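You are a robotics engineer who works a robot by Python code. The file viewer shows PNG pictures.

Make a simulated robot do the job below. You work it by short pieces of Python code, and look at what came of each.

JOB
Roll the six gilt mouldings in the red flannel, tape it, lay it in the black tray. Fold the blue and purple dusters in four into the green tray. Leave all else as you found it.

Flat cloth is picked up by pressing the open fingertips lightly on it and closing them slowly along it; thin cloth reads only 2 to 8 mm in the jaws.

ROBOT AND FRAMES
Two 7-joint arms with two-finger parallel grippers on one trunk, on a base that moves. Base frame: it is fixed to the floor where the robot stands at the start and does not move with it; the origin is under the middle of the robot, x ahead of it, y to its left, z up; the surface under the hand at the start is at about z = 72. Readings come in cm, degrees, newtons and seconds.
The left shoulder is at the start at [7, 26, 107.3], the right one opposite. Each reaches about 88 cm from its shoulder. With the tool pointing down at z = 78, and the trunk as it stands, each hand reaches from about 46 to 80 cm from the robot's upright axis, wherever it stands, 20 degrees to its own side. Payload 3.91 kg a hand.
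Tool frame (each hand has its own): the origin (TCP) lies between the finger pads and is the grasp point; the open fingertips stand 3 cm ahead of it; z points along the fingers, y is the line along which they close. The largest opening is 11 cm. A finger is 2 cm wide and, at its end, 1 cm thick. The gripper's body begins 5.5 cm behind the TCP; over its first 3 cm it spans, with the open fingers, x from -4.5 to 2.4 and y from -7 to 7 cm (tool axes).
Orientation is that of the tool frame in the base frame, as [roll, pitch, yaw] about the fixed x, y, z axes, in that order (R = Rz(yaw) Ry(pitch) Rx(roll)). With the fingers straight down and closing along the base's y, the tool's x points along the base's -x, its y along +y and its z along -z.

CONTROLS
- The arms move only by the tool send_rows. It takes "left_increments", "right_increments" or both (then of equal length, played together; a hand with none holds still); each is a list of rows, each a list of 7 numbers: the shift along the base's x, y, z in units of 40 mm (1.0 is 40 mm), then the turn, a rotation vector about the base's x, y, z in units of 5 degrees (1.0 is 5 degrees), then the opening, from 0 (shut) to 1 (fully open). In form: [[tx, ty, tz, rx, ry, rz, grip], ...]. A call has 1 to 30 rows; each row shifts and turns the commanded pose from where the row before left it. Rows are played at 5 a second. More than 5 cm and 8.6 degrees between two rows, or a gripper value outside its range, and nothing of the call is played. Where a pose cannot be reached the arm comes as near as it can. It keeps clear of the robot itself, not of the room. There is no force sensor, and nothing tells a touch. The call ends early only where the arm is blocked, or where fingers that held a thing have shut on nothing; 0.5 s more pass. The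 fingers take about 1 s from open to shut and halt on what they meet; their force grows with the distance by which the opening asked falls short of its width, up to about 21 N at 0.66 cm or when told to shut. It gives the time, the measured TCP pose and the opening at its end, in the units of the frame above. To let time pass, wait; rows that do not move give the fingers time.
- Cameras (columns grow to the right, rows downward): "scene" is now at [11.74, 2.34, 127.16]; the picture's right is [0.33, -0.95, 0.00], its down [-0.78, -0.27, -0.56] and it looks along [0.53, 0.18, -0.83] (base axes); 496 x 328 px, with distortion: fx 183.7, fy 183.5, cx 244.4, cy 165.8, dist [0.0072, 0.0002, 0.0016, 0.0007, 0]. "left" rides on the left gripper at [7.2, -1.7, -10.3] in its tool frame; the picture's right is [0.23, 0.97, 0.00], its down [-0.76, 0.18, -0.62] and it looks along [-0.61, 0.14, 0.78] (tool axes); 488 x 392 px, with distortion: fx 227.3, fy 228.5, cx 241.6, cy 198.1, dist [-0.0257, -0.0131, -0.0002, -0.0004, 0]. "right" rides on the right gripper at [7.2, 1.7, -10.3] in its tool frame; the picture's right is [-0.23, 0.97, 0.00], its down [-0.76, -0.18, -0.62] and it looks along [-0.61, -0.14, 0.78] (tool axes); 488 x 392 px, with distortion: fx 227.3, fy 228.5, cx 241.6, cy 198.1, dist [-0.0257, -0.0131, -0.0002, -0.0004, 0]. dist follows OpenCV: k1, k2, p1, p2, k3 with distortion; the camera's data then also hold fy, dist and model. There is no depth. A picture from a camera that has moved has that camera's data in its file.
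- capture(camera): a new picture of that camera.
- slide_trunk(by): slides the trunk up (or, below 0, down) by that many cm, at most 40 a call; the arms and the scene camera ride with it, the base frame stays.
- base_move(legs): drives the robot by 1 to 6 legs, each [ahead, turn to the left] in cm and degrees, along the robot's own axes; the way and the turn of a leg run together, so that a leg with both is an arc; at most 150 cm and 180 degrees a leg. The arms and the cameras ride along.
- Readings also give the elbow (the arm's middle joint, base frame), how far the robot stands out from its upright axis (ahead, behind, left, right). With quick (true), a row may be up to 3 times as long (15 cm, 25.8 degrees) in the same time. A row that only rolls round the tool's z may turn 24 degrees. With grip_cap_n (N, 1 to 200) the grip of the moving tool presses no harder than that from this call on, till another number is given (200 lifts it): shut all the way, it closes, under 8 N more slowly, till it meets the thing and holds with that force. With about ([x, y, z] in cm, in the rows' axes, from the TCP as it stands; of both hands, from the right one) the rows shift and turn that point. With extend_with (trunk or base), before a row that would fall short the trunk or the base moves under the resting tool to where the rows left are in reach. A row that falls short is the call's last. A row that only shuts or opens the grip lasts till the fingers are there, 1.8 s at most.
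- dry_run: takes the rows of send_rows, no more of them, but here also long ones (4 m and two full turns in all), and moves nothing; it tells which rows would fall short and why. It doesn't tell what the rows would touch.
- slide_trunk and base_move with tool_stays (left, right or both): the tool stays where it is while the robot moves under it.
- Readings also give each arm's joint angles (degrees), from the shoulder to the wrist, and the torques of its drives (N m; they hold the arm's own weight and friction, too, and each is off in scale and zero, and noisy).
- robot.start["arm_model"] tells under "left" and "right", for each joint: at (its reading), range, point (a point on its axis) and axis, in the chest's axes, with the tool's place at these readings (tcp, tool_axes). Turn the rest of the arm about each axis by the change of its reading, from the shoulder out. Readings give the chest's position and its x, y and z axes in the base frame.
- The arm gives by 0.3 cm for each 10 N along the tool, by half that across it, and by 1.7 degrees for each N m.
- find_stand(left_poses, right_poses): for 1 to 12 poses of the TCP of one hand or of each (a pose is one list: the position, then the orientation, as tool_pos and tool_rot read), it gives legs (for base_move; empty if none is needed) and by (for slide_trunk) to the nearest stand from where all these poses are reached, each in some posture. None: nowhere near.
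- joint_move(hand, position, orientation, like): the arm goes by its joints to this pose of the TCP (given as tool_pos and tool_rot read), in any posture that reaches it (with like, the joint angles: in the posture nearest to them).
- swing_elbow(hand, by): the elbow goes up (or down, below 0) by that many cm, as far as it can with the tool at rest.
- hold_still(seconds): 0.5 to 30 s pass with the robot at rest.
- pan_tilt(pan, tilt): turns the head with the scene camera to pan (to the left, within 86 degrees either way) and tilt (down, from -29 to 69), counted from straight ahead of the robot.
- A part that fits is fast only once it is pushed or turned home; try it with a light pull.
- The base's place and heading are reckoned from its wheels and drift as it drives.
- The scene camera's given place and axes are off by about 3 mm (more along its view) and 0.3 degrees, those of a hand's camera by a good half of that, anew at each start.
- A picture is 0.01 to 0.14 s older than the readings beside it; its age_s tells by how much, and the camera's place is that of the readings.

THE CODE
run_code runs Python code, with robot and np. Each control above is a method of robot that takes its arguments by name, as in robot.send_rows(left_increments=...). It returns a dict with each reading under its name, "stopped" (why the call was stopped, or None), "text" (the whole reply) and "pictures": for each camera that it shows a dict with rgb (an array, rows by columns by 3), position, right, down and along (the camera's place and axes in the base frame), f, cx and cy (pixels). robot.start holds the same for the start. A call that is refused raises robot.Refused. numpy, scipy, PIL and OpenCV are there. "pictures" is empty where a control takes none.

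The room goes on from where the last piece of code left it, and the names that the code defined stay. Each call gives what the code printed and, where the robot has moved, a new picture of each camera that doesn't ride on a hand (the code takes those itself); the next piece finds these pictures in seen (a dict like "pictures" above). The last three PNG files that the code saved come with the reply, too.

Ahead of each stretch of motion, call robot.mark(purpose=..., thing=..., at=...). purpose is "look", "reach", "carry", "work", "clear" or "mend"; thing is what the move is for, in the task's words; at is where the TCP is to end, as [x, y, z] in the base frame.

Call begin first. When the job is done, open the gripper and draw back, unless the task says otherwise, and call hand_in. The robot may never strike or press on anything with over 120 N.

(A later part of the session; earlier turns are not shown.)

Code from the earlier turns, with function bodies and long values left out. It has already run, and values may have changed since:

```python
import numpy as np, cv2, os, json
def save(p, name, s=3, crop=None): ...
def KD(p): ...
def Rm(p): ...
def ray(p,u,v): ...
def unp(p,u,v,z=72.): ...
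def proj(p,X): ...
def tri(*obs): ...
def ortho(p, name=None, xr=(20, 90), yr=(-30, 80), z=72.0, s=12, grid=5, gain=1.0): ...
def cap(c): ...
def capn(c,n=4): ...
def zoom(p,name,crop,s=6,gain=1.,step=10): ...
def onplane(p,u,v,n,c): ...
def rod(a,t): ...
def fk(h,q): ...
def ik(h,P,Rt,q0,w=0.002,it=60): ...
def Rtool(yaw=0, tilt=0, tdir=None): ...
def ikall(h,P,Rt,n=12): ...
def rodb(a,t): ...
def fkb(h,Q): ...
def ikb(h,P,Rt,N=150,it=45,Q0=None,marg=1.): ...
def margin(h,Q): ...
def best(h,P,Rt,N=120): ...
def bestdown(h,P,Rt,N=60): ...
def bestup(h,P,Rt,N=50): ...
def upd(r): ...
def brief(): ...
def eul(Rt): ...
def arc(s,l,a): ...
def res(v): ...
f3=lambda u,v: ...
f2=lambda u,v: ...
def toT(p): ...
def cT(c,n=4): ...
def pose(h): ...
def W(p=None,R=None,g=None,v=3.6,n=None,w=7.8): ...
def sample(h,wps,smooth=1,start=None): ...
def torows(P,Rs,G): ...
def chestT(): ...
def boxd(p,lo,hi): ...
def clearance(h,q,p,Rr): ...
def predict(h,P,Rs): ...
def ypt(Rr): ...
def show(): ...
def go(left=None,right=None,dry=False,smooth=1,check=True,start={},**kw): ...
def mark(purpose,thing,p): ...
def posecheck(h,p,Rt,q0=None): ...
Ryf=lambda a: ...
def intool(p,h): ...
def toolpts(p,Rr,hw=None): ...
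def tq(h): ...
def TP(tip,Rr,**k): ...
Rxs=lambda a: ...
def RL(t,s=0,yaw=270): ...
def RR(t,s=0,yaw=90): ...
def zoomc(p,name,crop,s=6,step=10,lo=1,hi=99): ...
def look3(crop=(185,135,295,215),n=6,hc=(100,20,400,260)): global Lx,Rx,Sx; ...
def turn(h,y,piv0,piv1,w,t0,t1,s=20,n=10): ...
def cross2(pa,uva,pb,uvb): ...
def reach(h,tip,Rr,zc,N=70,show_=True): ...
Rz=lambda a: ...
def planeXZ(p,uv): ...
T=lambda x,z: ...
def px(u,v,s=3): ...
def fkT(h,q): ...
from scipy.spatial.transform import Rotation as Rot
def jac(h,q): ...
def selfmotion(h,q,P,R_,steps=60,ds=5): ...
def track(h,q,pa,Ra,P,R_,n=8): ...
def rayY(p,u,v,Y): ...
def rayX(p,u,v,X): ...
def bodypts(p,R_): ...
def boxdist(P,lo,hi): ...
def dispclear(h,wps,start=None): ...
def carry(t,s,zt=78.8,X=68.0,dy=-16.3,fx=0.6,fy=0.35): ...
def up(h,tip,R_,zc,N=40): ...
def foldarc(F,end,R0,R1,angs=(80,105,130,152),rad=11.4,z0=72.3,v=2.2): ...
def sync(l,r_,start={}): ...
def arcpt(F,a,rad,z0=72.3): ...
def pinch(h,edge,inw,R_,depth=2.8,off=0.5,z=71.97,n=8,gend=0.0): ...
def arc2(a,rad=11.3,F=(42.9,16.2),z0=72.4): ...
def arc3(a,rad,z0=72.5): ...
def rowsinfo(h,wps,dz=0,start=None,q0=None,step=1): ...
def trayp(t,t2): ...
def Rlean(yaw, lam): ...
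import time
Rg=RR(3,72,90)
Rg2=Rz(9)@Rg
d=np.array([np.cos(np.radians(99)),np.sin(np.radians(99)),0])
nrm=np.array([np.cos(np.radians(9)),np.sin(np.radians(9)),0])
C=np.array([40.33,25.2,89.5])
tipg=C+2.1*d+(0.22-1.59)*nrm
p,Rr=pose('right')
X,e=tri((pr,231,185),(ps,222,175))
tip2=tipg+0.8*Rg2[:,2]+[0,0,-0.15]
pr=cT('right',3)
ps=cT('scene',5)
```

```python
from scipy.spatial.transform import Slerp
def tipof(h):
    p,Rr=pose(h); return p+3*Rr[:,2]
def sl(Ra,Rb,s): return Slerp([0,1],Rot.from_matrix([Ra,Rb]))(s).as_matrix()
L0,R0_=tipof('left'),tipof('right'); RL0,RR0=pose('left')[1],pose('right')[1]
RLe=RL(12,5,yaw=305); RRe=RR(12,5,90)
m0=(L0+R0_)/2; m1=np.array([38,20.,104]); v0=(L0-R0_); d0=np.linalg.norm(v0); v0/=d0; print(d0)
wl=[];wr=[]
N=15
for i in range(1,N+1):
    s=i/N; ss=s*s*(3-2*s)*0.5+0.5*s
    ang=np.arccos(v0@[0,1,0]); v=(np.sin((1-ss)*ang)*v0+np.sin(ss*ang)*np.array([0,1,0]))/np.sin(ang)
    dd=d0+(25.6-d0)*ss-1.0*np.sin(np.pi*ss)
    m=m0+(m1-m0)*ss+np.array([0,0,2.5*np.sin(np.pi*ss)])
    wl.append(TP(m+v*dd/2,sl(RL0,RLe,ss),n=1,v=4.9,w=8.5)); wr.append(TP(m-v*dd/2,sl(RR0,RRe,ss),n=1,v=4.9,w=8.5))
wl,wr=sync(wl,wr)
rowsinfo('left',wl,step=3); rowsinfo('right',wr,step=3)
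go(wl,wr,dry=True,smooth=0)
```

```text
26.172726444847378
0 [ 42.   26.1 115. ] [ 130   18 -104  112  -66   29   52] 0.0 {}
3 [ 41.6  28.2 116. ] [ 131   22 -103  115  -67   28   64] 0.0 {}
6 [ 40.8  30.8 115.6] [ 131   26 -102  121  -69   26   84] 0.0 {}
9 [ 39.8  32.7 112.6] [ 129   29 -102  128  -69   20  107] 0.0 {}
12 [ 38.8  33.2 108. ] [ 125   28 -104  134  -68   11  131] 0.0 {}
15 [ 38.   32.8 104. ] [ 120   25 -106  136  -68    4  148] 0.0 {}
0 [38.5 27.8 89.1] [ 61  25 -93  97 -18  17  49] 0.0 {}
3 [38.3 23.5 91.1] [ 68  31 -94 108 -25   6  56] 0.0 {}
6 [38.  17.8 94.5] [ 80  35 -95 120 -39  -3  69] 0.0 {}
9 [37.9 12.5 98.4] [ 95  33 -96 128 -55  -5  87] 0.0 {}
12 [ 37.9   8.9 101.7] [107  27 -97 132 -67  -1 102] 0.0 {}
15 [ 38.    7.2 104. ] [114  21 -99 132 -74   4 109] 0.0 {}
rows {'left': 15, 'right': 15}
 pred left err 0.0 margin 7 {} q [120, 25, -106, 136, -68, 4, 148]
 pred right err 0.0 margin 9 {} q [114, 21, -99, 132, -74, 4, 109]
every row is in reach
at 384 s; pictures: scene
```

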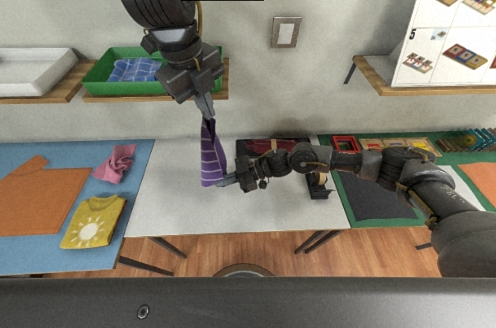

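```python
mark('work','purple duster: spread it open',(37.4,7,107))
go(wl,wr,smooth=0)
time.sleep(1.5)
ps=cT('scene',5); zoom(ps,'s.png',(150,90,330,230),5,1.3,10)
pr=cT('right',3); zoom(pr,'r.png',(0,0,488,260),2,1.4,50)
pl=cT('left',3); zoom(pl,'l.png',(0,0,488,260),2,1.6,50)
```

```text
t 387.9 stopped None chest z 123.21
  left [ 37.37  32.8  106.99] yaw/tilt/dir (304.4, 13.2, -26) w 0.18 q [120, 24, -107, 136, -67, 3, 148] tq [18.41, 0.74, 3.38, -0.99, -2.03] {}
  right [ 37.3    7.1  107.01] yaw/tilt/dir (90.5, 13.2, 22) w 0.18 q [117, 20, -102, 132, -71, 4, 110] tq [16.4, 1.47, 4.64, -0.99, -2.17] {}
at 389 s; pictures: scene, s.png, r.png, l.png
```

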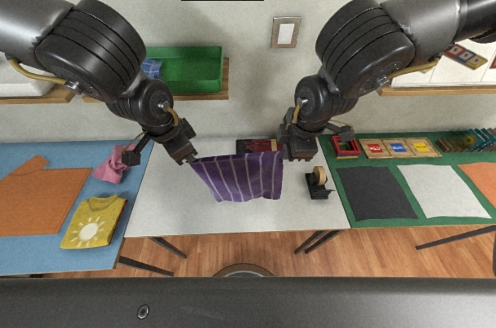

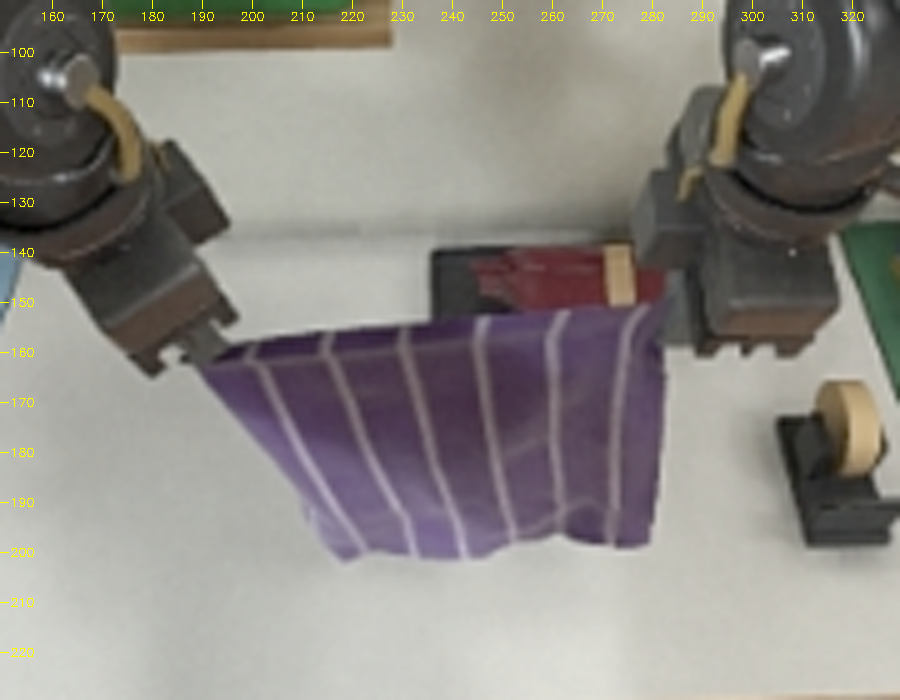

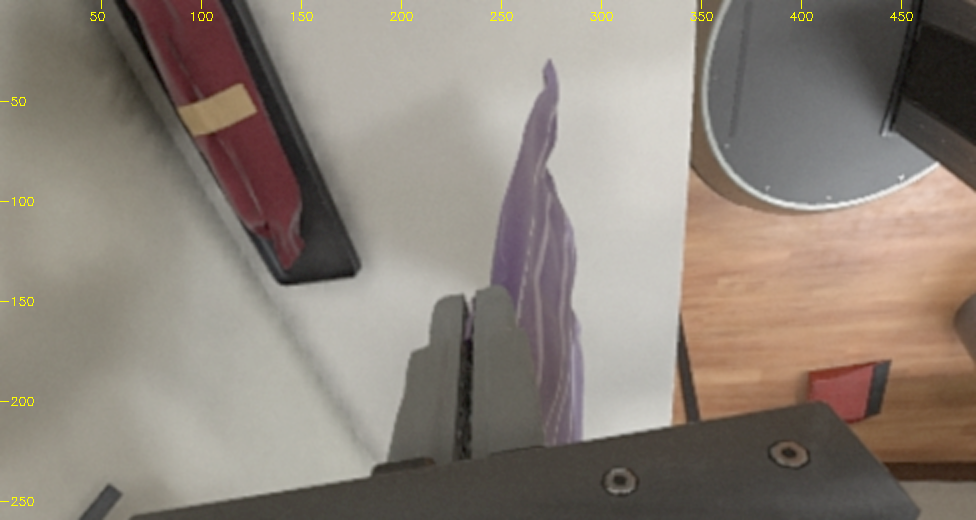

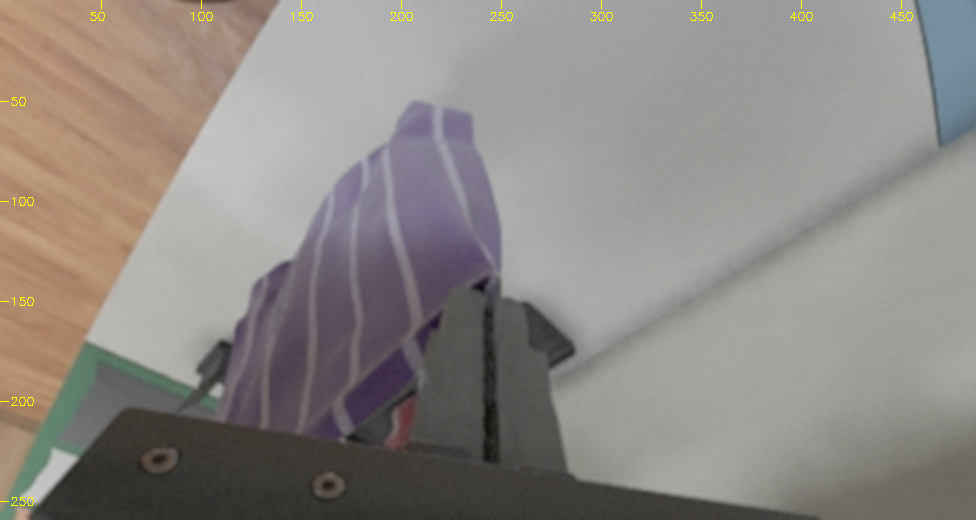

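```python
ps=cT('scene',8); zoom(ps,'s.png',(180,140,295,210),9,1.4,5)
pl=cT('left',4); zoom(pl,'l.png',(100,30,290,230),5,1.8,10)
pr=cT('right',4); zoom(pr,'r.png',(200,10,320,230),4,1.5,10)
print(tri((pr,274,30),(ps,279.5,198.5)))
print(tri((pl,235.5,57),(ps,211,192)))
print(tri((pl,218,52),(ps,212,194)))
```

```text
(array([37.91,  4.5 , 76.45]), [0.05, 0.05])
(array([40.49, 31.3 , 78.85]), [0.03, 0.03])
(array([37.86, 30.46, 81.82]), [0.32, 0.32])
at 389 s; pictures: s.png, l.png, r.png
```

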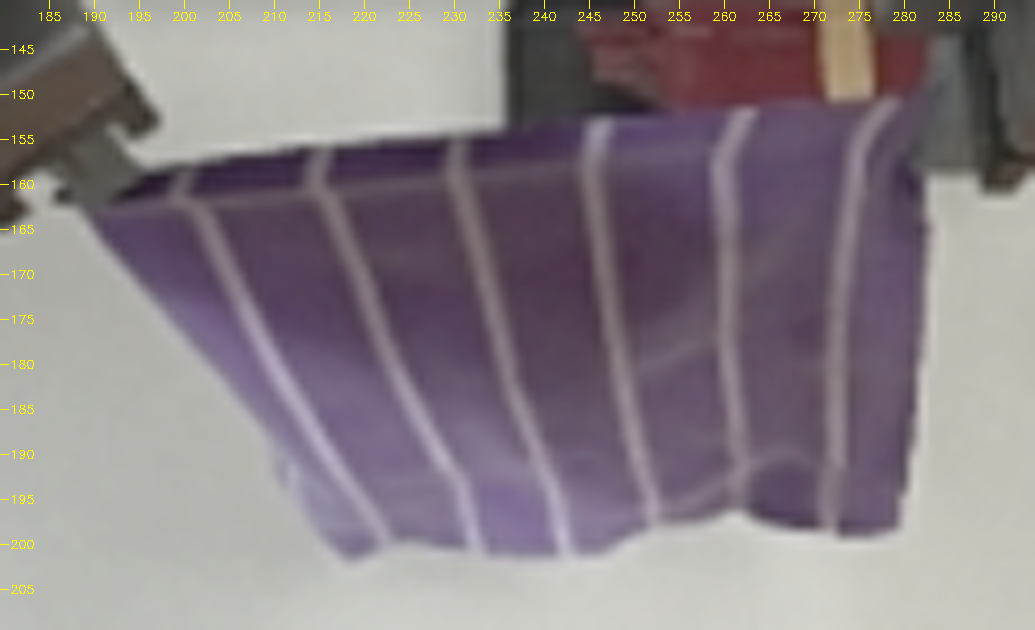

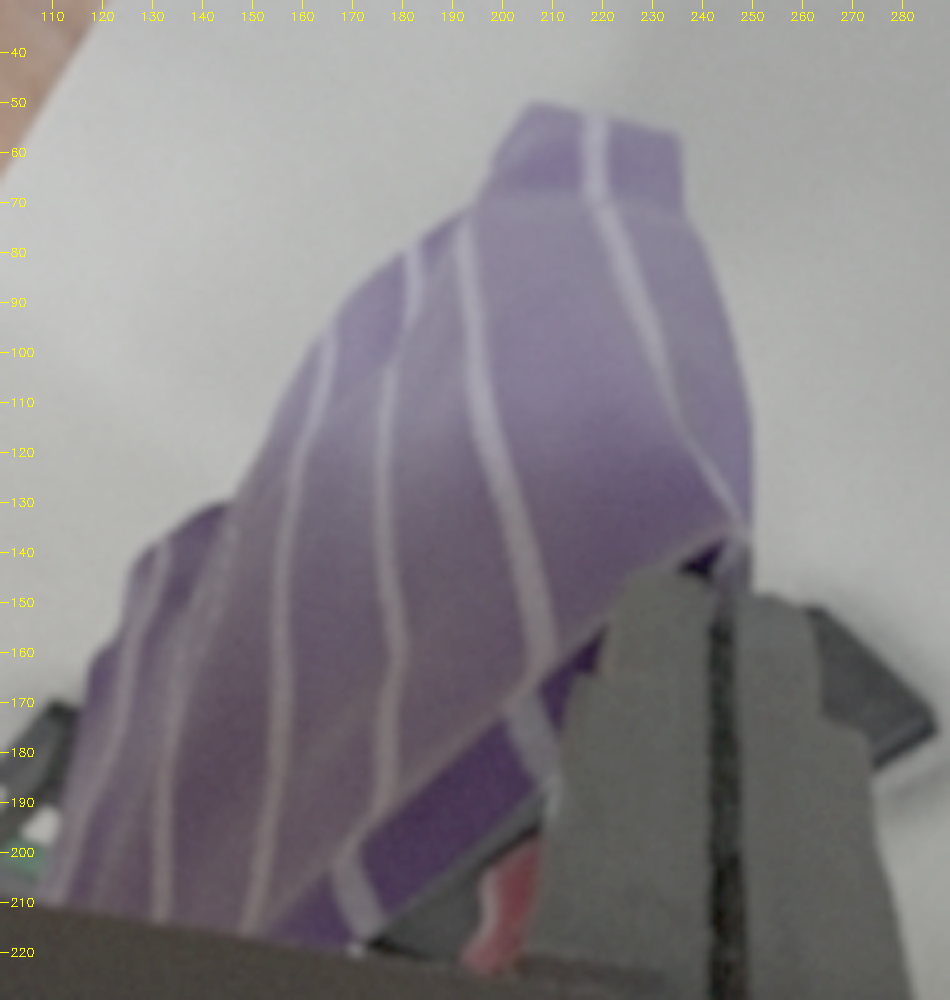

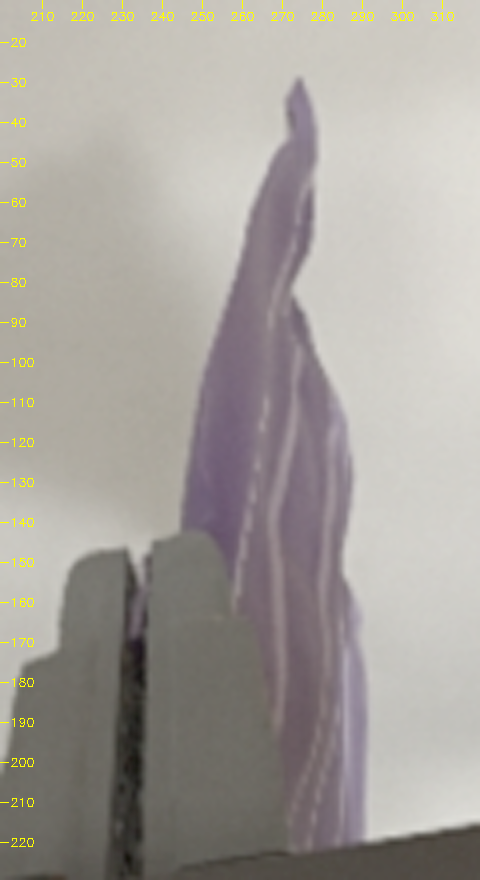

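```python
def pair(x,z,t,yl=32.9,yr=7.2,dzl=-1.1,dxl=0,yawl=305,**k):
    return TP((x+dxl,yl,z+dzl),RL(t,5,yaw=yawl),**k),TP((x,yr,z),RR(t,5,90),**k)
pts=[(39,101,16,308),(43,97,20,312),(51,89.5,26,316),(58,83.8,30,320)]
wl=[];wr=[]
for x,z,t,yw in pts:
    a,b=pair(x,z,t,yawl=yw,v=1.9); wl.append(a); wr.append(b)
wl,wr=sync(wl,wr)
rowsinfo('left',wl,step=3); rowsinfo('right',wr,step=3)
go(wl,wr,dry=True)
# later middle pinch with the left hand
for yw in (180,360):
  for t in (0,6):
    print(yw,t)
    P,Rs,_=sample('left',[TP((44,32,80),RL(20,5,yaw=300)),TP((46,24,82),RL(t,0,yaw=(300+yw)/2)),TP((48.5,20.3,78),RL(t,0,yaw=yw)),TP((48.5,20.3,72),RL(t,0,yaw=yw))]); predict('left',P,Rs)
```

```text
0 [ 38.   32.5 104.1] [ 120   25 -107  136  -67    3  147] 0.0 {}
3 [39.2 32.9 99.9] [ 115   22 -111  137  -68   -8  151] 0.0 {}
6 [43.  32.9 95.9] [ 108   22 -114  131  -67  -18  148] 0.0 {}
9 [47.  32.9 92.1] [ 102   23 -116  122  -64  -25  141] 0.0 {}
12 [51.  32.9 88.4] [  97   23 -117  113  -59  -30  133] 0.0 {}
15 [55.2 32.9 85. ] [  92   23 -118  103  -52  -31  124] 0.0 {'shelfL': np.float64(3.3), 'tray': np.float64(4.7)}
0 [ 37.9   7.4 104.1] [ 117   20 -102  132  -71    4  109] 0.0 {}
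3 [ 39.2   7.2 100.9] [ 113   19 -105  132  -71   -6  110] 0.0 {}
6 [43.   7.2 97. ] [ 107   19 -109  126  -70  -15  103] 0.0 {}
9 [47.   7.2 93.2] [ 101   19 -111  118  -67  -22   94] 0.0 {}
12 [51.   7.2 89.5] [  96   19 -113  109  -61  -27   84] 0.0 {}
15 [55.2  7.2 86.1] [  91   18 -115   99  -54  -29   74] 0.0 {}
rows {'left': 17, 'right': 17}
 pred left err 0.0 margin 6 {'shelfL': 1.4, 'tray': 3.2} q [88, 22, -119, 95, -46, -31, 119]
 pred right err 0.0 margin 11 {} q [88, 17, -116, 91, -48, -29, 67]
every row is in reach
180 0
 pred left err 0.0 margin 6 {'shelfL': 2.2, 'tray': 4.3} q [85, -11, -141, 67, -41, 13, -2]
180 6
 pred left err 0.0 margin 7 {'shelfL': 4.0, 'tray': 6.1, 'table': 8.0} q [86, -10, -140, 73, -42, 3, 1]
360 0
 pred left err 0.0 margin 7 {'shelfL': 0.5, 'tray': 3.1} q [75, -4, -114, 60, -63, -2, 159]
360 6
 pred left err 0.0 margin 4 {'shelfL': 2.5, 'tray': 5.0} q [75, -2, -113, 68, -62, -11, 163]
at 389 s; pictures: scene
```

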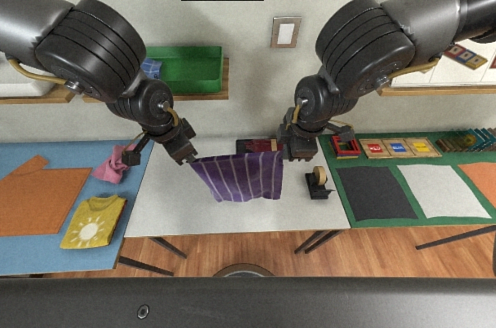

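```python
pts=[(35.5,101.3,16,306),(39.5,97.3,21,310),(48,89.8,27,316),(55.5,83.8,32,320)]
wl=[];wr=[]
for x,z,t,yw in pts:
    a,b=pair(x,z,t,yawl=yw,v=1.9); wl.append(a); wr.append(b)
wl[0]['n']=4
wl,wr=sync(wl,wr)
rowsinfo('left',wl,step=3)
go(wl,wr,dry=True)
```

```text
0 [ 38.   32.5 104.1] [ 120   25 -107  136  -67    3  147] 0.0 {}
3 [ 36.1  32.8 101.2] [ 130   15 -127  142  -49   -8  154] 0.0 {}
6 [38.2 32.9 97.5] [ 132    3 -145  140  -31  -21  154] 0.0 {}
9 [42.3 32.9 93.7] [ 123    6 -145  133  -35  -27  152] 0.0 {}
12 [46.6 32.9 89.9] [ 115    8 -145  124  -36  -30  148] 0.0 {}
15 [50.5 32.9 86.7] [ 108   10 -145  115  -34  -31  143] 0.0 {}
18 [54.3 32.9 83.7] [ 103   10 -145  106  -31  -32  138] 0.0 {'shelfL': np.float64(5.4)}
rows {'left': 19, 'right': 19}
 pred left err 0.2 margin 2 {'shelfL': 4.6, 'tray': 6.3} q [101, 10, -145, 103, -30, -32, 136]
 pred right err 0.0 margin 4 {} q [87, 18, -115, 98, -50, -36, 70]
every row is in reach
at 389 s; pictures: scene
```

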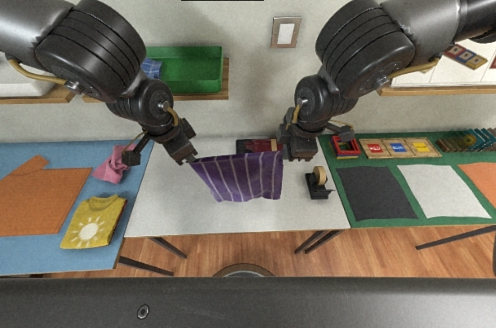

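```python
pts=[(36.5,101.3,10,305),(40,97.3,16,309),(48,89.8,26,316),(55.8,83.8,32,320)]
wl=[];wr=[]
for x,z,t,yw in pts:
    a,b=pair(x,z,t,yawl=yw,v=1.9); wl.append(a); wr.append(b)
wl[0]['n']=4
wl,wr=sync(wl,wr)
rowsinfo('left',wl,step=3)
go(wl,wr,dry=True)
```

```text
0 [ 38.   32.5 104.1] [ 120   25 -107  136  -67    3  147] 0.0 {}
3 [ 36.9  32.8 101.2] [ 117   24 -109  138  -67    0  149] 0.0 {}
6 [38.8 32.9 97.5] [ 112   22 -112  136  -67  -10  150] 0.0 {}
9 [42.7 32.9 93.7] [ 105   22 -115  130  -67  -21  147] 0.0 {}
12 [46.7 32.9 89.9] [  99   22 -117  122  -64  -30  142] 0.0 {}
15 [50.6 32.9 86.7] [  94   23 -118  114  -58  -35  134] 0.0 {}
18 [54.5 32.9 83.7] [  89   23 -119  104  -50  -37  125] 0.0 {'shelfL': np.float64(4.4), 'tray': np.float64(6.0)}
rows {'left': 19, 'right': 19}
 pred left err 0.0 margin 6 {'shelfL': 3.7, 'tray': 5.5} q [88, 23, -119, 101, -47, -37, 123]
 pred right err 0.0 margin 10 {} q [88, 18, -116, 98, -49, -35, 70]
every row is in reach
at 389 s; pictures: scene
```

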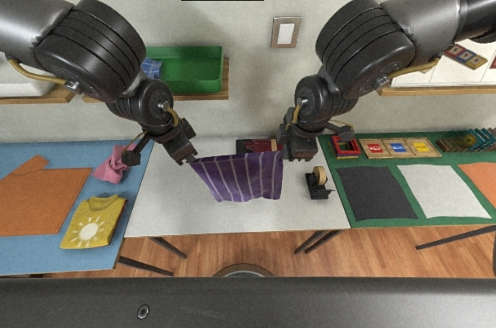

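```python
mark('work','purple duster: lay the lower half for the first fold',(54.2,7,86.3))
go(wl,wr)
ps=cT('scene',8); zoom(ps,'s.png',(180,125,295,215),9,1.4,5)
pl=cT('left',4); zoom(pl,'l.png',(0,0,488,260),2,1.6,50)
pr=cT('right',4); zoom(pr,'r.png',(0,0,488,260),2,1.4,50)
```

```text
t 393.1 stopped None chest z 123.29
  left [54.16 33.05 85.2 ] yaw/tilt/dir (319.0, 32.1, -9) w 0.22 q [88, 22, -120, 101, -47, -37, 124] tq [21.95, 3.81, 3.59, -0.64, -1.41] {'shelfL': 3.7}
  right [54.28  7.05 86.3 ] yaw/tilt/dir (91.5, 32.1, 10) w 0.18 q [88, 18, -116, 97, -49, -35, 70] tq [20.17, 3.81, 5.97, -0.16, -1.16] {}
at 393 s; pictures: scene, s.png, l.png, r.png
```

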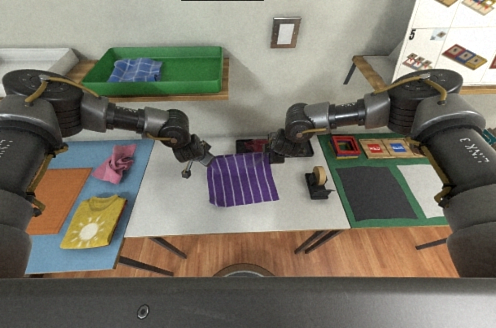

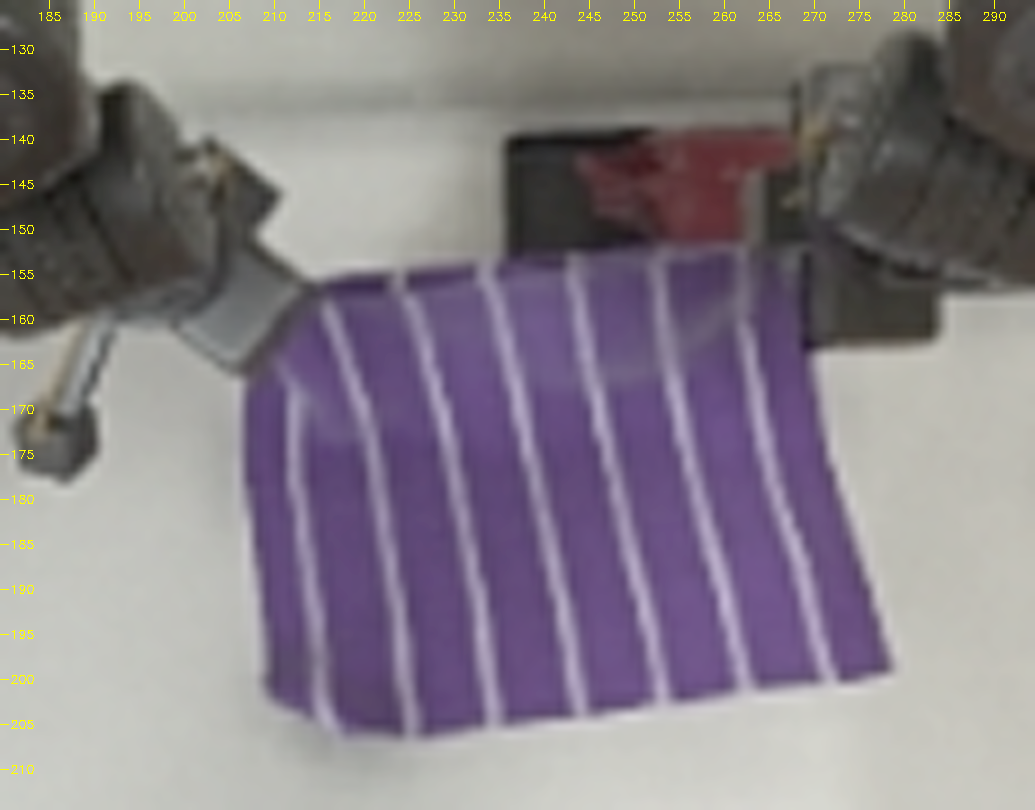

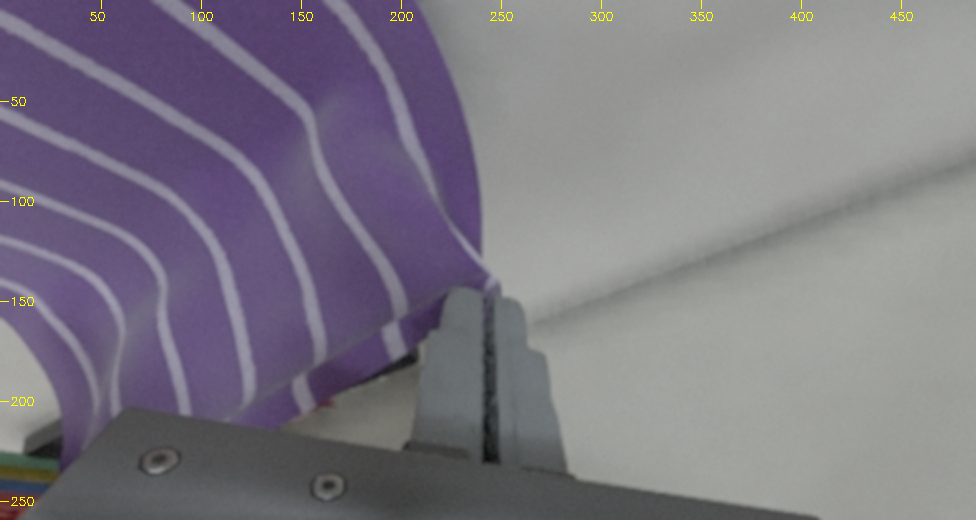

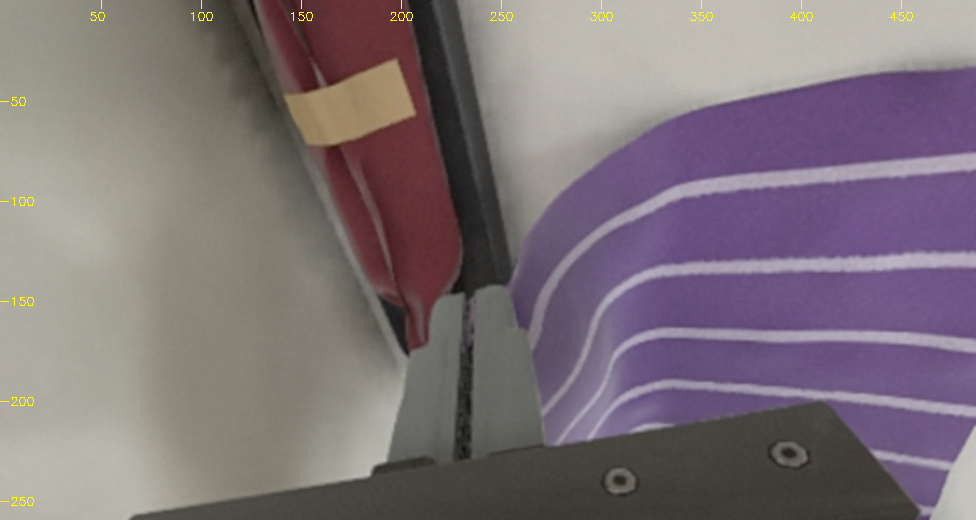

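```python
ps=cT('scene',16)
ortho(ps,'o.png',xr=(30,62),yr=(-2,42),z=72.2,s=22,grid=2,gain=1.3)
zoom(ps,'s.png',(200,185,235,215),28,1.4,2)
for a in [(278.8,199),(208.8,201.5),(216.5,206),(225.3,206),(234.3,204.8),(244,204),(253,202.7),(262.3,201),(271.7,200)]: print(a,unp(ps,*a,72.2).round(1))
```

```text
(278.8, 199) [39.7  3.9 72.2]
(208.8, 201.5) [39.6 33.1 72.2]
(216.5, 206) [37.5 29.8 72.2]
(225.3, 206) [37.4 26.2 72.2]
(234.3, 204.8) [37.8 22.5 72.2]
(244, 204) [38.  18.5 72.2]
(253, 202.7) [38.4 14.8 72.2]
(262.3, 201) [39.  10.9 72.2]
(271.7, 200) [39.3  6.9 72.2]
at 393 s; pictures: o.png, s.png
```

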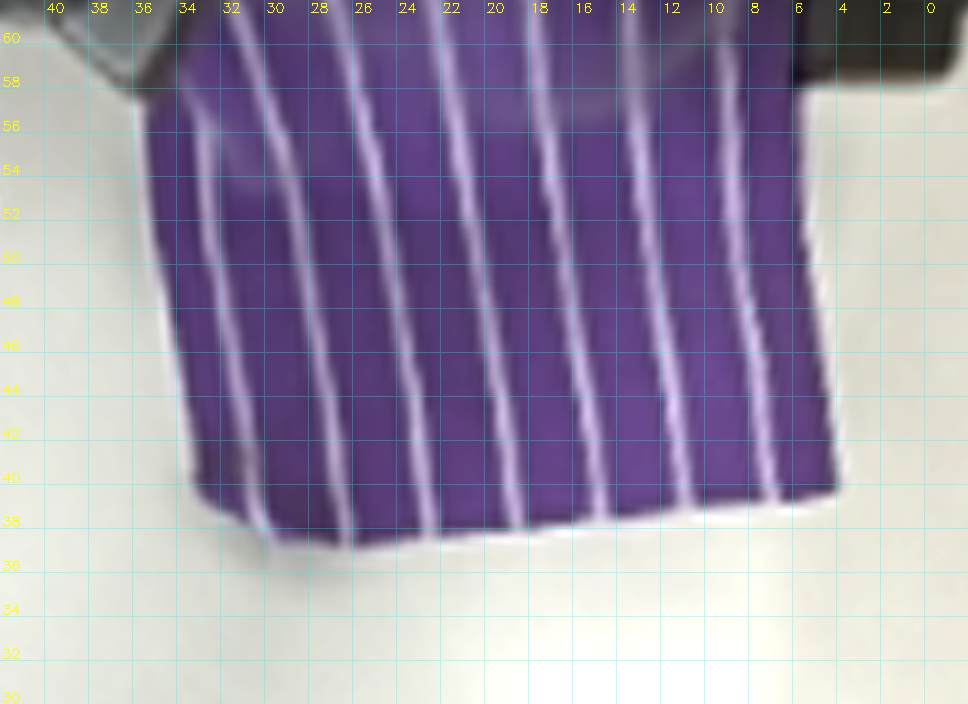

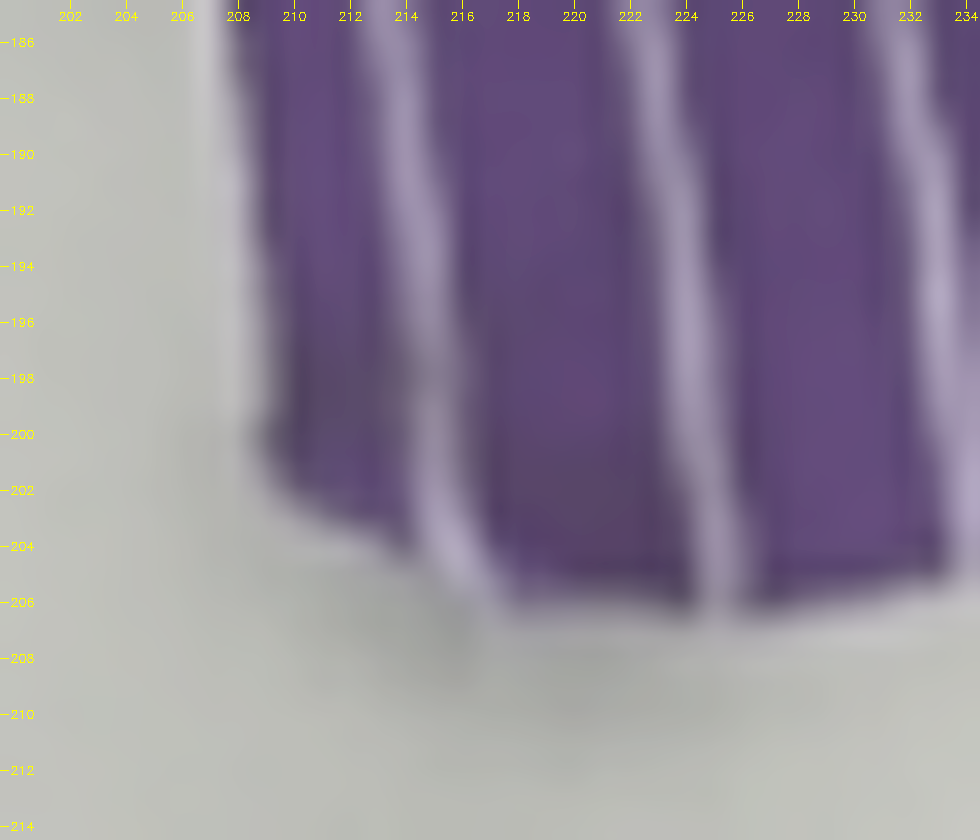

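```python
L0,R0_=tipof('left'),tipof('right'); print(L0.round(1),R0_.round(1))
for a in [(262.3,152),(252.6,152.5),(243.3,153),(233.5,153.7),(223.8,154.7),(215.3,156.5)]:
    o,d=ray(ps,*a); print(a,(o+d*(55.6-o[0])/d[0]).round(1))
print(tri((pl,197,177),(ps,215.3,155.7)),tri((pl,153,205),(ps,223.8,154.5)))
print(tri((pl,195,161),(ps,215.8,158)),tri((pl,149,187),(ps,224,157)))
```

```text
[55.7 32.8 82.7] [55.9  7.3 83.8]
(262.3, 152) [55.6 10.3 84.1]
(252.6, 152.5) [55.6 14.3 84. ]
(243.3, 153) [55.6 18.2 83.8]
(233.5, 153.7) [55.6 22.3 83.5]
(223.8, 154.7) [55.6 26.4 83. ]
(215.3, 156.5) [55.6 30.  82. ]
(array([54.95, 29.79, 83.19]), [0.1, 0.1]) (array([54.64, 26.17, 84.19]), [0.12, 0.12])
(array([54.8 , 29.78, 81.95]), [0.01, 0.01]) (array([54.3 , 26.19, 82.93]), [0.13, 0.13])
at 393 s; pictures: none, as the robot has not moved
```

```python
RLf=Rz(6)@RL(22,5,yaw=315); RRf=Rz(6)@RR(25,5,90)
endL=np.array([38.9,29.6,74.2]); endR=np.array([41.5,4.25,73.7])
wl=foldarc((51.2,31.6),endL,pose('left')[1],RLf,angs=(85,108,130,150),rad=11.3)
wr=foldarc((53.7,6.2),endR,pose('right')[1],RRf,angs=(92,112,132,152),rad=11.4)
wl,wr=sync(wl,wr)
for a,b in zip(wl,wr):
    ta=a['p']+3*a['R'][:,2]; tb=b['p']+3*b['R'][:,2]; print(ta.round(1),tb.round(1),np.linalg.norm(ta-tb).round(2),a['n'])
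rowsinfo('left',wl,step=3); rowsinfo('right',wr,step=3)
print(dispclear('right',wr))
go(wl,wr,dry=True)
```

```text
[52.2 31.8 83.6] [53.3  6.1 83.7] 25.65 2
[47.8 31.  83. ] [49.5  5.5 82.9] 25.57 2
[44.  30.4 81. ] [46.2  5.  80.8] 25.53 2
[41.5 30.  78. ] [43.8  4.6 77.7] 25.52 2
[38.9 29.6 74.2] [41.5  4.2 73.7] 25.49 4
0 [55.7 32.8 82.7] [  88   22 -120  101  -47  -37  123] 0.0 {'shelfL': np.float64(3.7), 'tray': np.float64(5.5)}
3 [50.  31.4 83.3] [  89   19 -119  110  -58  -39  138] 0.0 {}
6 [44.2 30.5 80.8] [  86   15 -120  116  -64  -41  150] 0.0 {}
9 [40.9 29.9 77. ] [  81   13 -122  114  -63  -44  152] 0.0 {}
12 [38.9 29.6 74.2] [  77   11 -124  113  -62  -48  153] 0.0 {}
0 [55.9  7.3 83.8] [  88   18 -116   97  -49  -35   70] 0.0 {}
3 [51.4  5.8 83.3] [  88   21 -117  106  -51  -37   72] 0.0 {}
6 [46.3  5.  80.6] [  85   23 -119  112  -50  -41   73] 0.0 {}
9 [43.2  4.5 76.7] [  80   24 -121  113  -46  -44   68] 0.0 {}
12 [41.5  4.2 73.7] [  76   25 -123  111  -41  -47   64] 0.0 {}
3.1
rows {'left': 12, 'right': 12}
 pred left err 0.0 margin 19 {'shelfL': 3.7, 'tray': 5.5} q [77, 11, -124, 113, -62, -48, 153]
 pred right err 0.0 margin 24 {'table': 6.8} q [76, 25, -123, 111, -41, -47, 64]
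every row is in reach
at 393 s; pictures: scene
```

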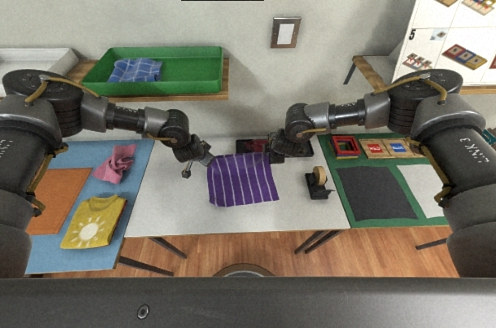

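```python
RRf=Rz(6)@RR(25,0,90)
wl=foldarc((51.2,31.6),endL+[0.9,0.1,0.4],pose('left')[1],RLf,angs=(85,108,130,150),rad=11.3)
wr=foldarc((53.7,6.2),endR+[0.9,0.1,0.4],pose('right')[1],RRf,angs=(92,112,132,152),rad=11.4)
wl[-1]['n']=3; wr[-1]['n']=3
wl,wr=sync(wl,wr)
print(dispclear('right',wr))
mark('work','purple duster: first fold',endR-3*RRf[:,2])
go(wl,wr)
ps=cT('scene',10); zoom(ps,'s.png',(185,140,300,220),9,1.4,5)
pl=cT('left',4); zoom(pl,'l.png',(0,0,488,260),2,1.6,50)
pr=cT('right',4); zoom(pr,'r.png',(0,0,488,260),2,1.4,50)
```

```text
4.6
t 396.0 stopped None chest z 123.26
  left [38.68 29.89 77.42] yaw/tilt/dir (320.1, 22.9, -7) w 0.18 q [76, 13, -120, 112, -65, -48, 150] tq [18.88, 2.04, 2.83, 1.26, -1.37] {}
  right [41.09  4.07 76.89] yaw/tilt/dir (96.1, 25.2, 6) w 0.18 q [78, 19, -124, 110, -50, -47, 75] tq [17.53, 2.9, 4.84, 1.56, -1.14] {}
at 396 s; pictures: scene, s.png, l.png, r.png
```

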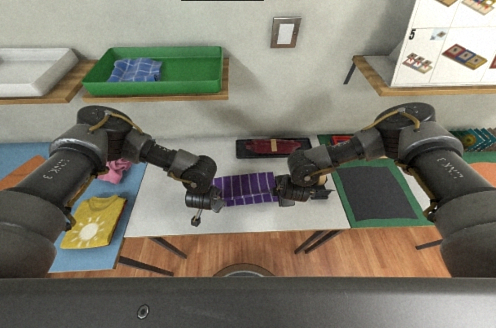

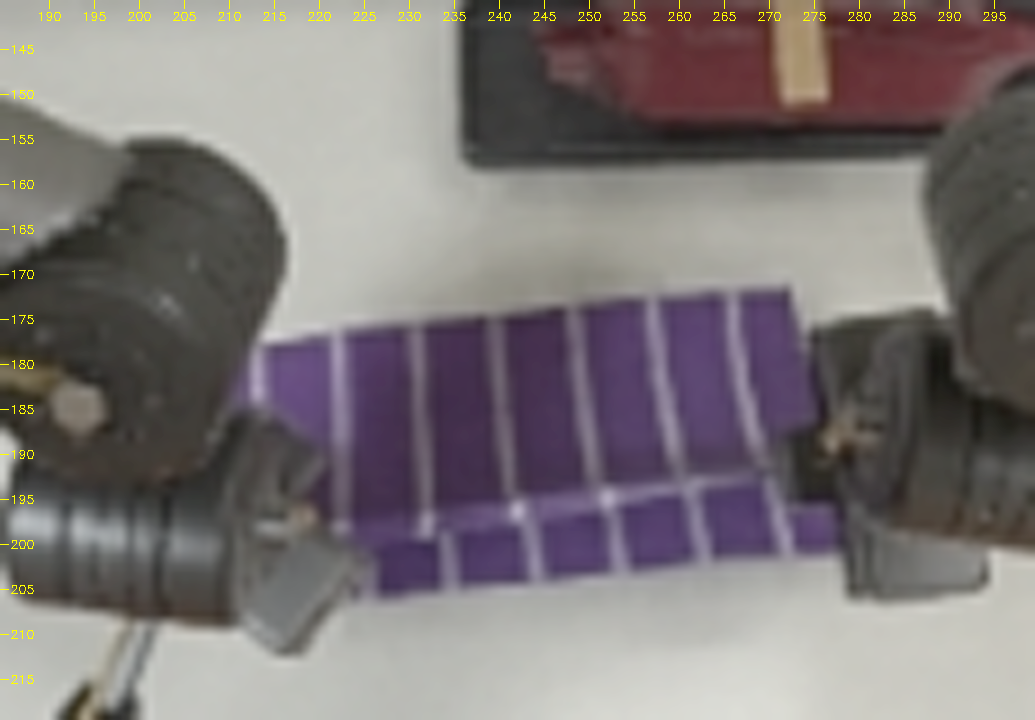

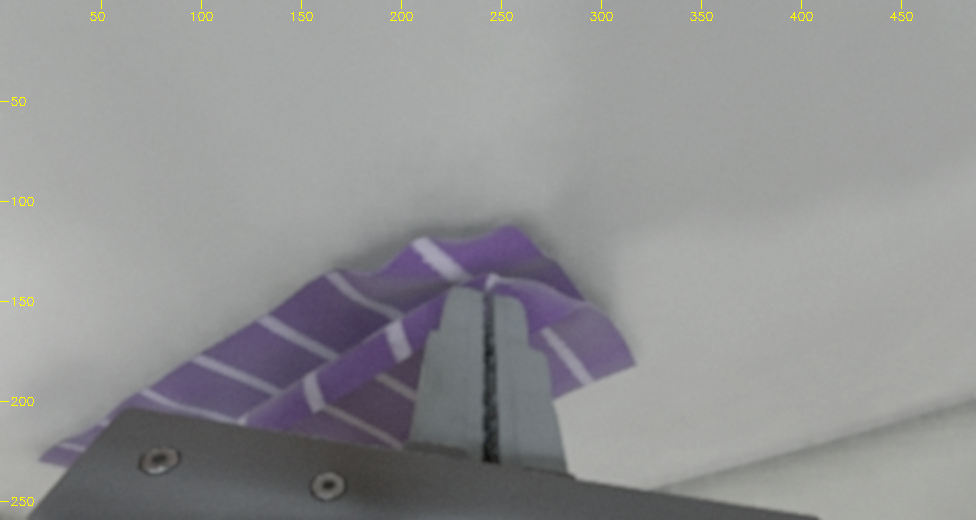

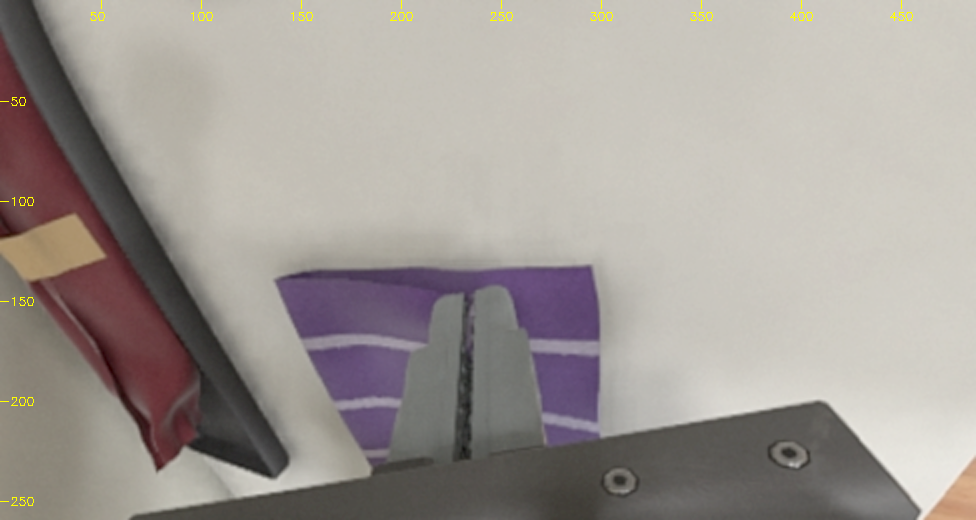

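```python
ortho(pr,'r.png',xr=(34,58),yr=(-2,16),z=72.3,s=30,grid=2,gain=1.3)
ortho(pl,'l.png',xr=(32,56),yr=(10,40),z=72.4,s=30,grid=2,gain=1.5)
print('A',unp(pr,295.5,132.5,72.2).round(2), 'foldR',unp(pr,137.5,138.5,73.2).round(2))
print('S3 top',tri((pl,157,204),(ps,231.8,197.3)),tri((pl,153,187),(ps,232,199)))
print('low',[unp(ps,*a,72.2).round(1) for a in [(225.3,206),(234.5,205),(244,204.2),(253.3,203),(262.6,201.8),(272,201)]])
for a in [(232,199),(242,197),(252,195),(260.5,193.5),(269,192.3)]: print(unp(ps,*a,74).round(1))
print([unp(ps,*a,73.3).round(1) for a in [(213,177.8),(222,176.8),(240,174.5),(257,172.8),(272,171.8)]])
print(tipof('left'),tipof('right'))
```

```text
A [39.32  2.85 72.2 ] foldR [52.87  3.93 73.2 ]
S3 top (array([39.3 , 23.29, 75.94]), [0.08, 0.08]) (array([39.02, 23.24, 74.72]), [0.19, 0.19])
low [array([37.4, 26.2, 72.2]), array([37.7, 22.4, 72.2]), array([37.9, 18.5, 72.2]), array([38.3, 14.7, 72.2]), array([38.7, 10.8, 72.2]), array([38.9,  6.8, 72.2])]
[39.5 23.4 74. ]
[40.3 19.3 74. ]
[41.  15.1 74. ]
[41.6 11.5 74. ]
[42.   7.9 74. ]
[array([50.4, 31.9, 73.3]), array([50.8, 27.9, 73.3]), array([51.7, 19.8, 73.3]), array([52.3, 12.1, 73.3]), array([52.6,  5.3, 73.3])]
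[39.84 29.76 74.66] [42.36  4.21 74.18]
at 396 s; pictures: r.png, l.png
```

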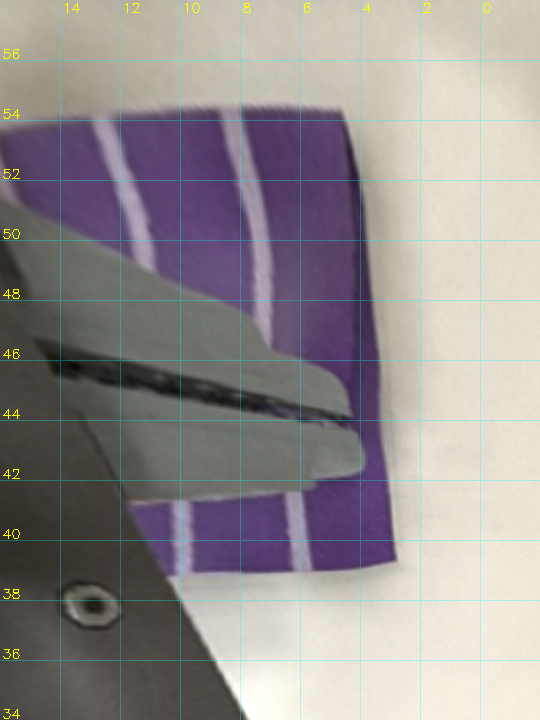

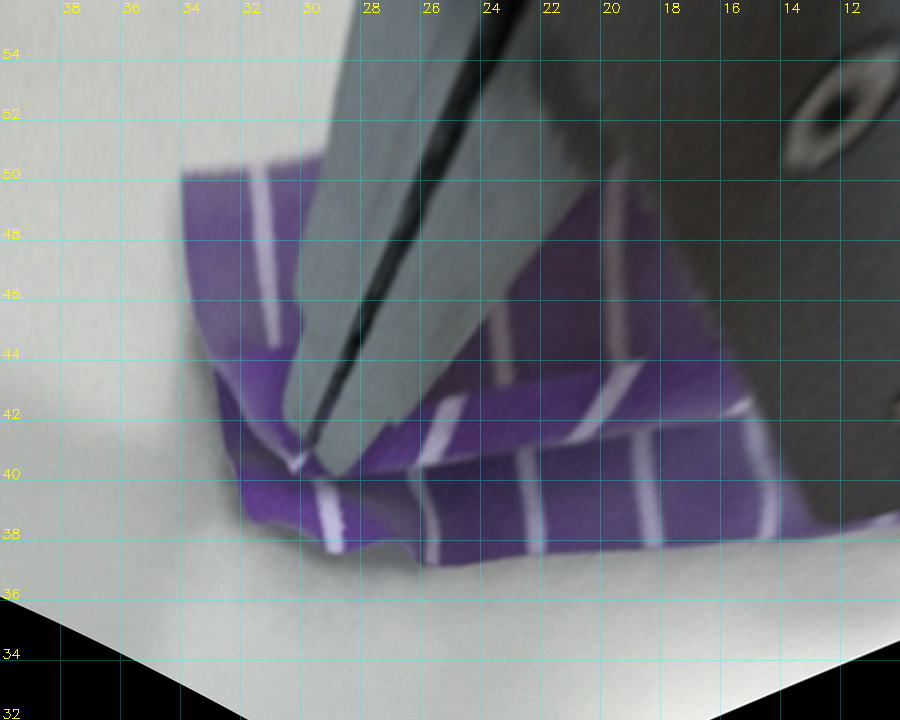

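```python
eL=np.array([39.5,29.4,74.3]); eR=np.array([41.1,3.85,73.8])
Rm=Rz(6)@Rtool(180); Rm2=Rz(6)@Rtool(360)
cen=np.array([45.3,18.4,72.0])
for nm,Rq in (('186',Rm),('366',Rm2),('186 t8',Rz(6)@RL(8,0,yaw=180)),('366 t8',Rz(6)@RL(8,0,yaw=360))):
    mid=RL(12,3,yaw=255) if nm.startswith('186') else RL(12,3,yaw=340)
    w_=[TP(eL+[-1.5,1,5],RLf),TP((42,25,82),mid),TP(cen+[0,0,8],Rq),TP(cen,Rq)]
    print(nm); go(left=w_,dry=True)
```

```text
186
rows {'left': 23}
 pred left err 0.0 margin 11 {'shelfL': 4.7, 'tray': 7.2} q [82, -9, -130, 70, -51, 5, 2]
every row is in reach
366
rows {'left': 12}
 pred left err 0.3 margin 2 {'shelfL': 2.1, 'tray': 5.1} q [68, -3, -98, 63, -74, -17, 163]
every row is in reach
186 t8
rows {'left': 23}
 pred left err 0.0 margin 11 {'shelfL': 7.2, 'tray': 7.9, 'table': 7.8} q [82, -9, -131, 77, -51, -7, 7]
every row is in reach
366 t8
rows {'left': 12}
 pred left err 1.5 margin 2 {'shelfL': 3.4, 'tray': 6.2} q [64, -1, -92, 70, -76, -32, 166]
left hand would fall short: row 8 (row 8: joint 5, 7 at its end (1 is at the shoulder); short by 0.9 cm and 4.0 degrees; another posture of the arm reaches the last pose; with extend_with the robot looks for a place from which the rows are in reach)
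at 396 s; pictures: scene
```

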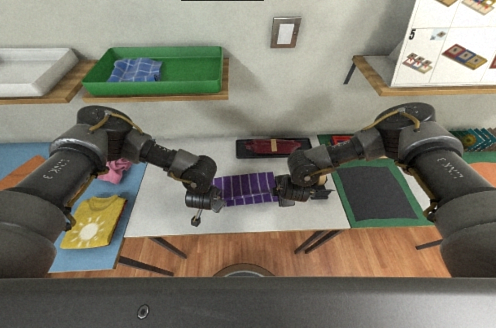

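```python
wl=[TP(eL,RLf,g=0,n=3)]; wr=[TP(eR,RRf,g=0,n=3)]
go(wl,wr,smooth=0,check=False)
mark('clear','purple duster',(41,28,87))
Rr2=RR(12,8,96)
wl=[TP(eL+[-0.3,0,0.1],RLf,g=2.6,n=4),TP(eL+[-1.4,0.6,3.5],RLf,g=3,n=3),TP((41,27.5,84),RL(12,3,yaw=275),g=4.5,n=6)]
wr=[TP(eR+[-0.3,-0.1,0.1],RRf,g=2.4,n=4),TP(eR+[-1.2,-1.8,2.8],RRf,g=3,n=3),TP((40,0.5,86),Rr2,g=4,n=6)]
print(dispclear('right',wr))
go(wl,wr)
ps=cT('scene',10); zoom(ps,'s.png',(185,150,300,220),9,1.4,5)
pl=cT('left',4); ortho(pl,'l.png',xr=(32,58),yr=(0,40),z=72.5,s=25,grid=2,gain=1.5)
pr=cT('right',4); ortho(pr,'r.png',xr=(32,58),yr=(0,40),z=72.5,s=25,grid=2,gain=1.3)
```

```text
4.5
t 401.1 stopped None chest z 123.33
  left [40.46 27.97 86.82] yaw/tilt/dir (274.3, 12.5, -13) w 4.51 q [90, 13, -114, 115, -68, -23, 107] tq [21.46, -0.12, 6.48, 0.8, -0.06] {}
  right [39.39 -0.12 88.85] yaw/tilt/dir (96.9, 14.6, 33) w 4.11 q [94, 32, -117, 124, -58, -22, 77] tq [16.56, -0.68, 7.81, 1.84, 0.3] {}
Traceback (most recent call last):
  File "code213", line 10, in <module>
    pl=cT('left',4); ortho(pl,'l.png',xr=(32,58),yr=(0,40),z=72.5,s=25,grid=2,gain=1.5)
                     ~~~~~^^^^^^^^^^^^^^^^^^^^^^^^^^^^^^^^^^^^^^^^^^^^^^^^^^^^^^^^^^^^^
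  File "code2", line 35, in ortho
    uv=proj(p,np.stack([X.ravel(),Y.ravel(),np.full(X.size,z)],1)).reshape(H,W,2).astype(np.float32)
       ~~~~^^^^^^^^^^^^^^^^^^^^^^^^^^^^^^^^^^^^^^^^^^^^^^^^^^^^^^^
  File "code2", line 15, in proj
    c=(X-p['position'])@Rm(p).T
                        ~~^^^
TypeError: 'numpy.ndarray' object is not callable
at 401 s; pictures: scene, s.png
```

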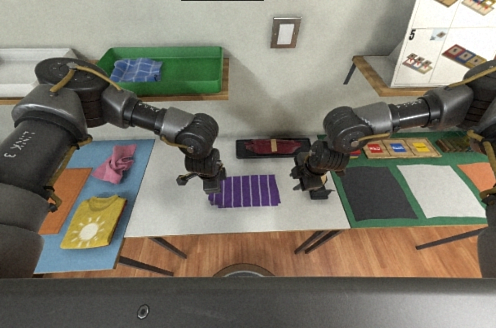

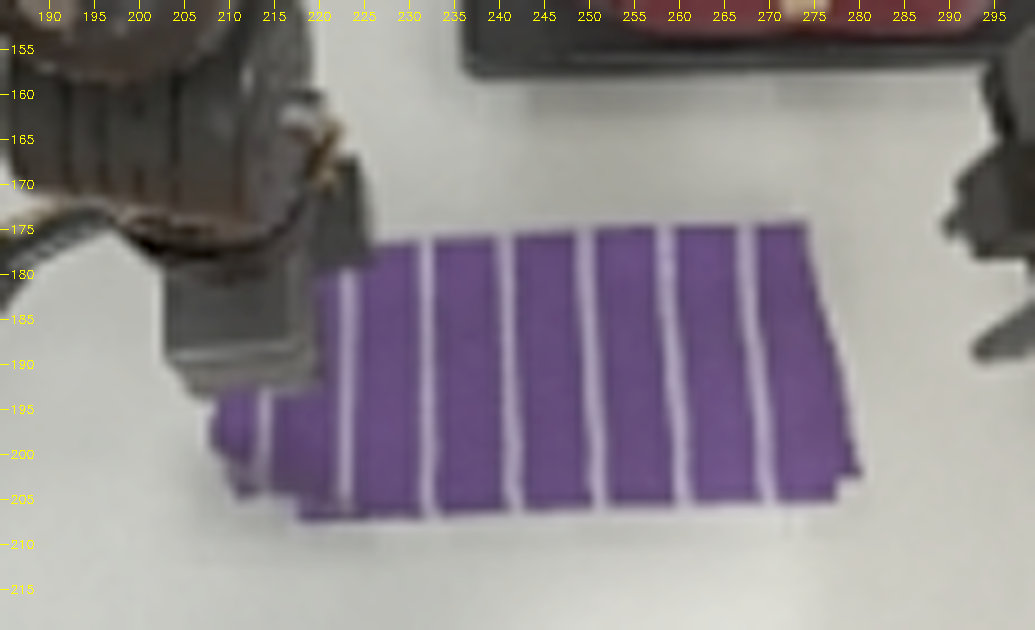

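```python
def Rm(p): return np.array([p['right'],p['down'],p['along']],float)
pl=cT('left',4); zoom(pl,'l.png',(0,0,488,260),2,1.6,50)
pr=cT('right',4); zoom(pr,'r.png',(0,0,488,260),2,1.4,50)
ortho(ps,'o.png',xr=(32,58),yr=(0,40),z=72.5,s=25,grid=2,gain=1.3)
```

```text
at 401 s; pictures: l.png, r.png, o.png
```

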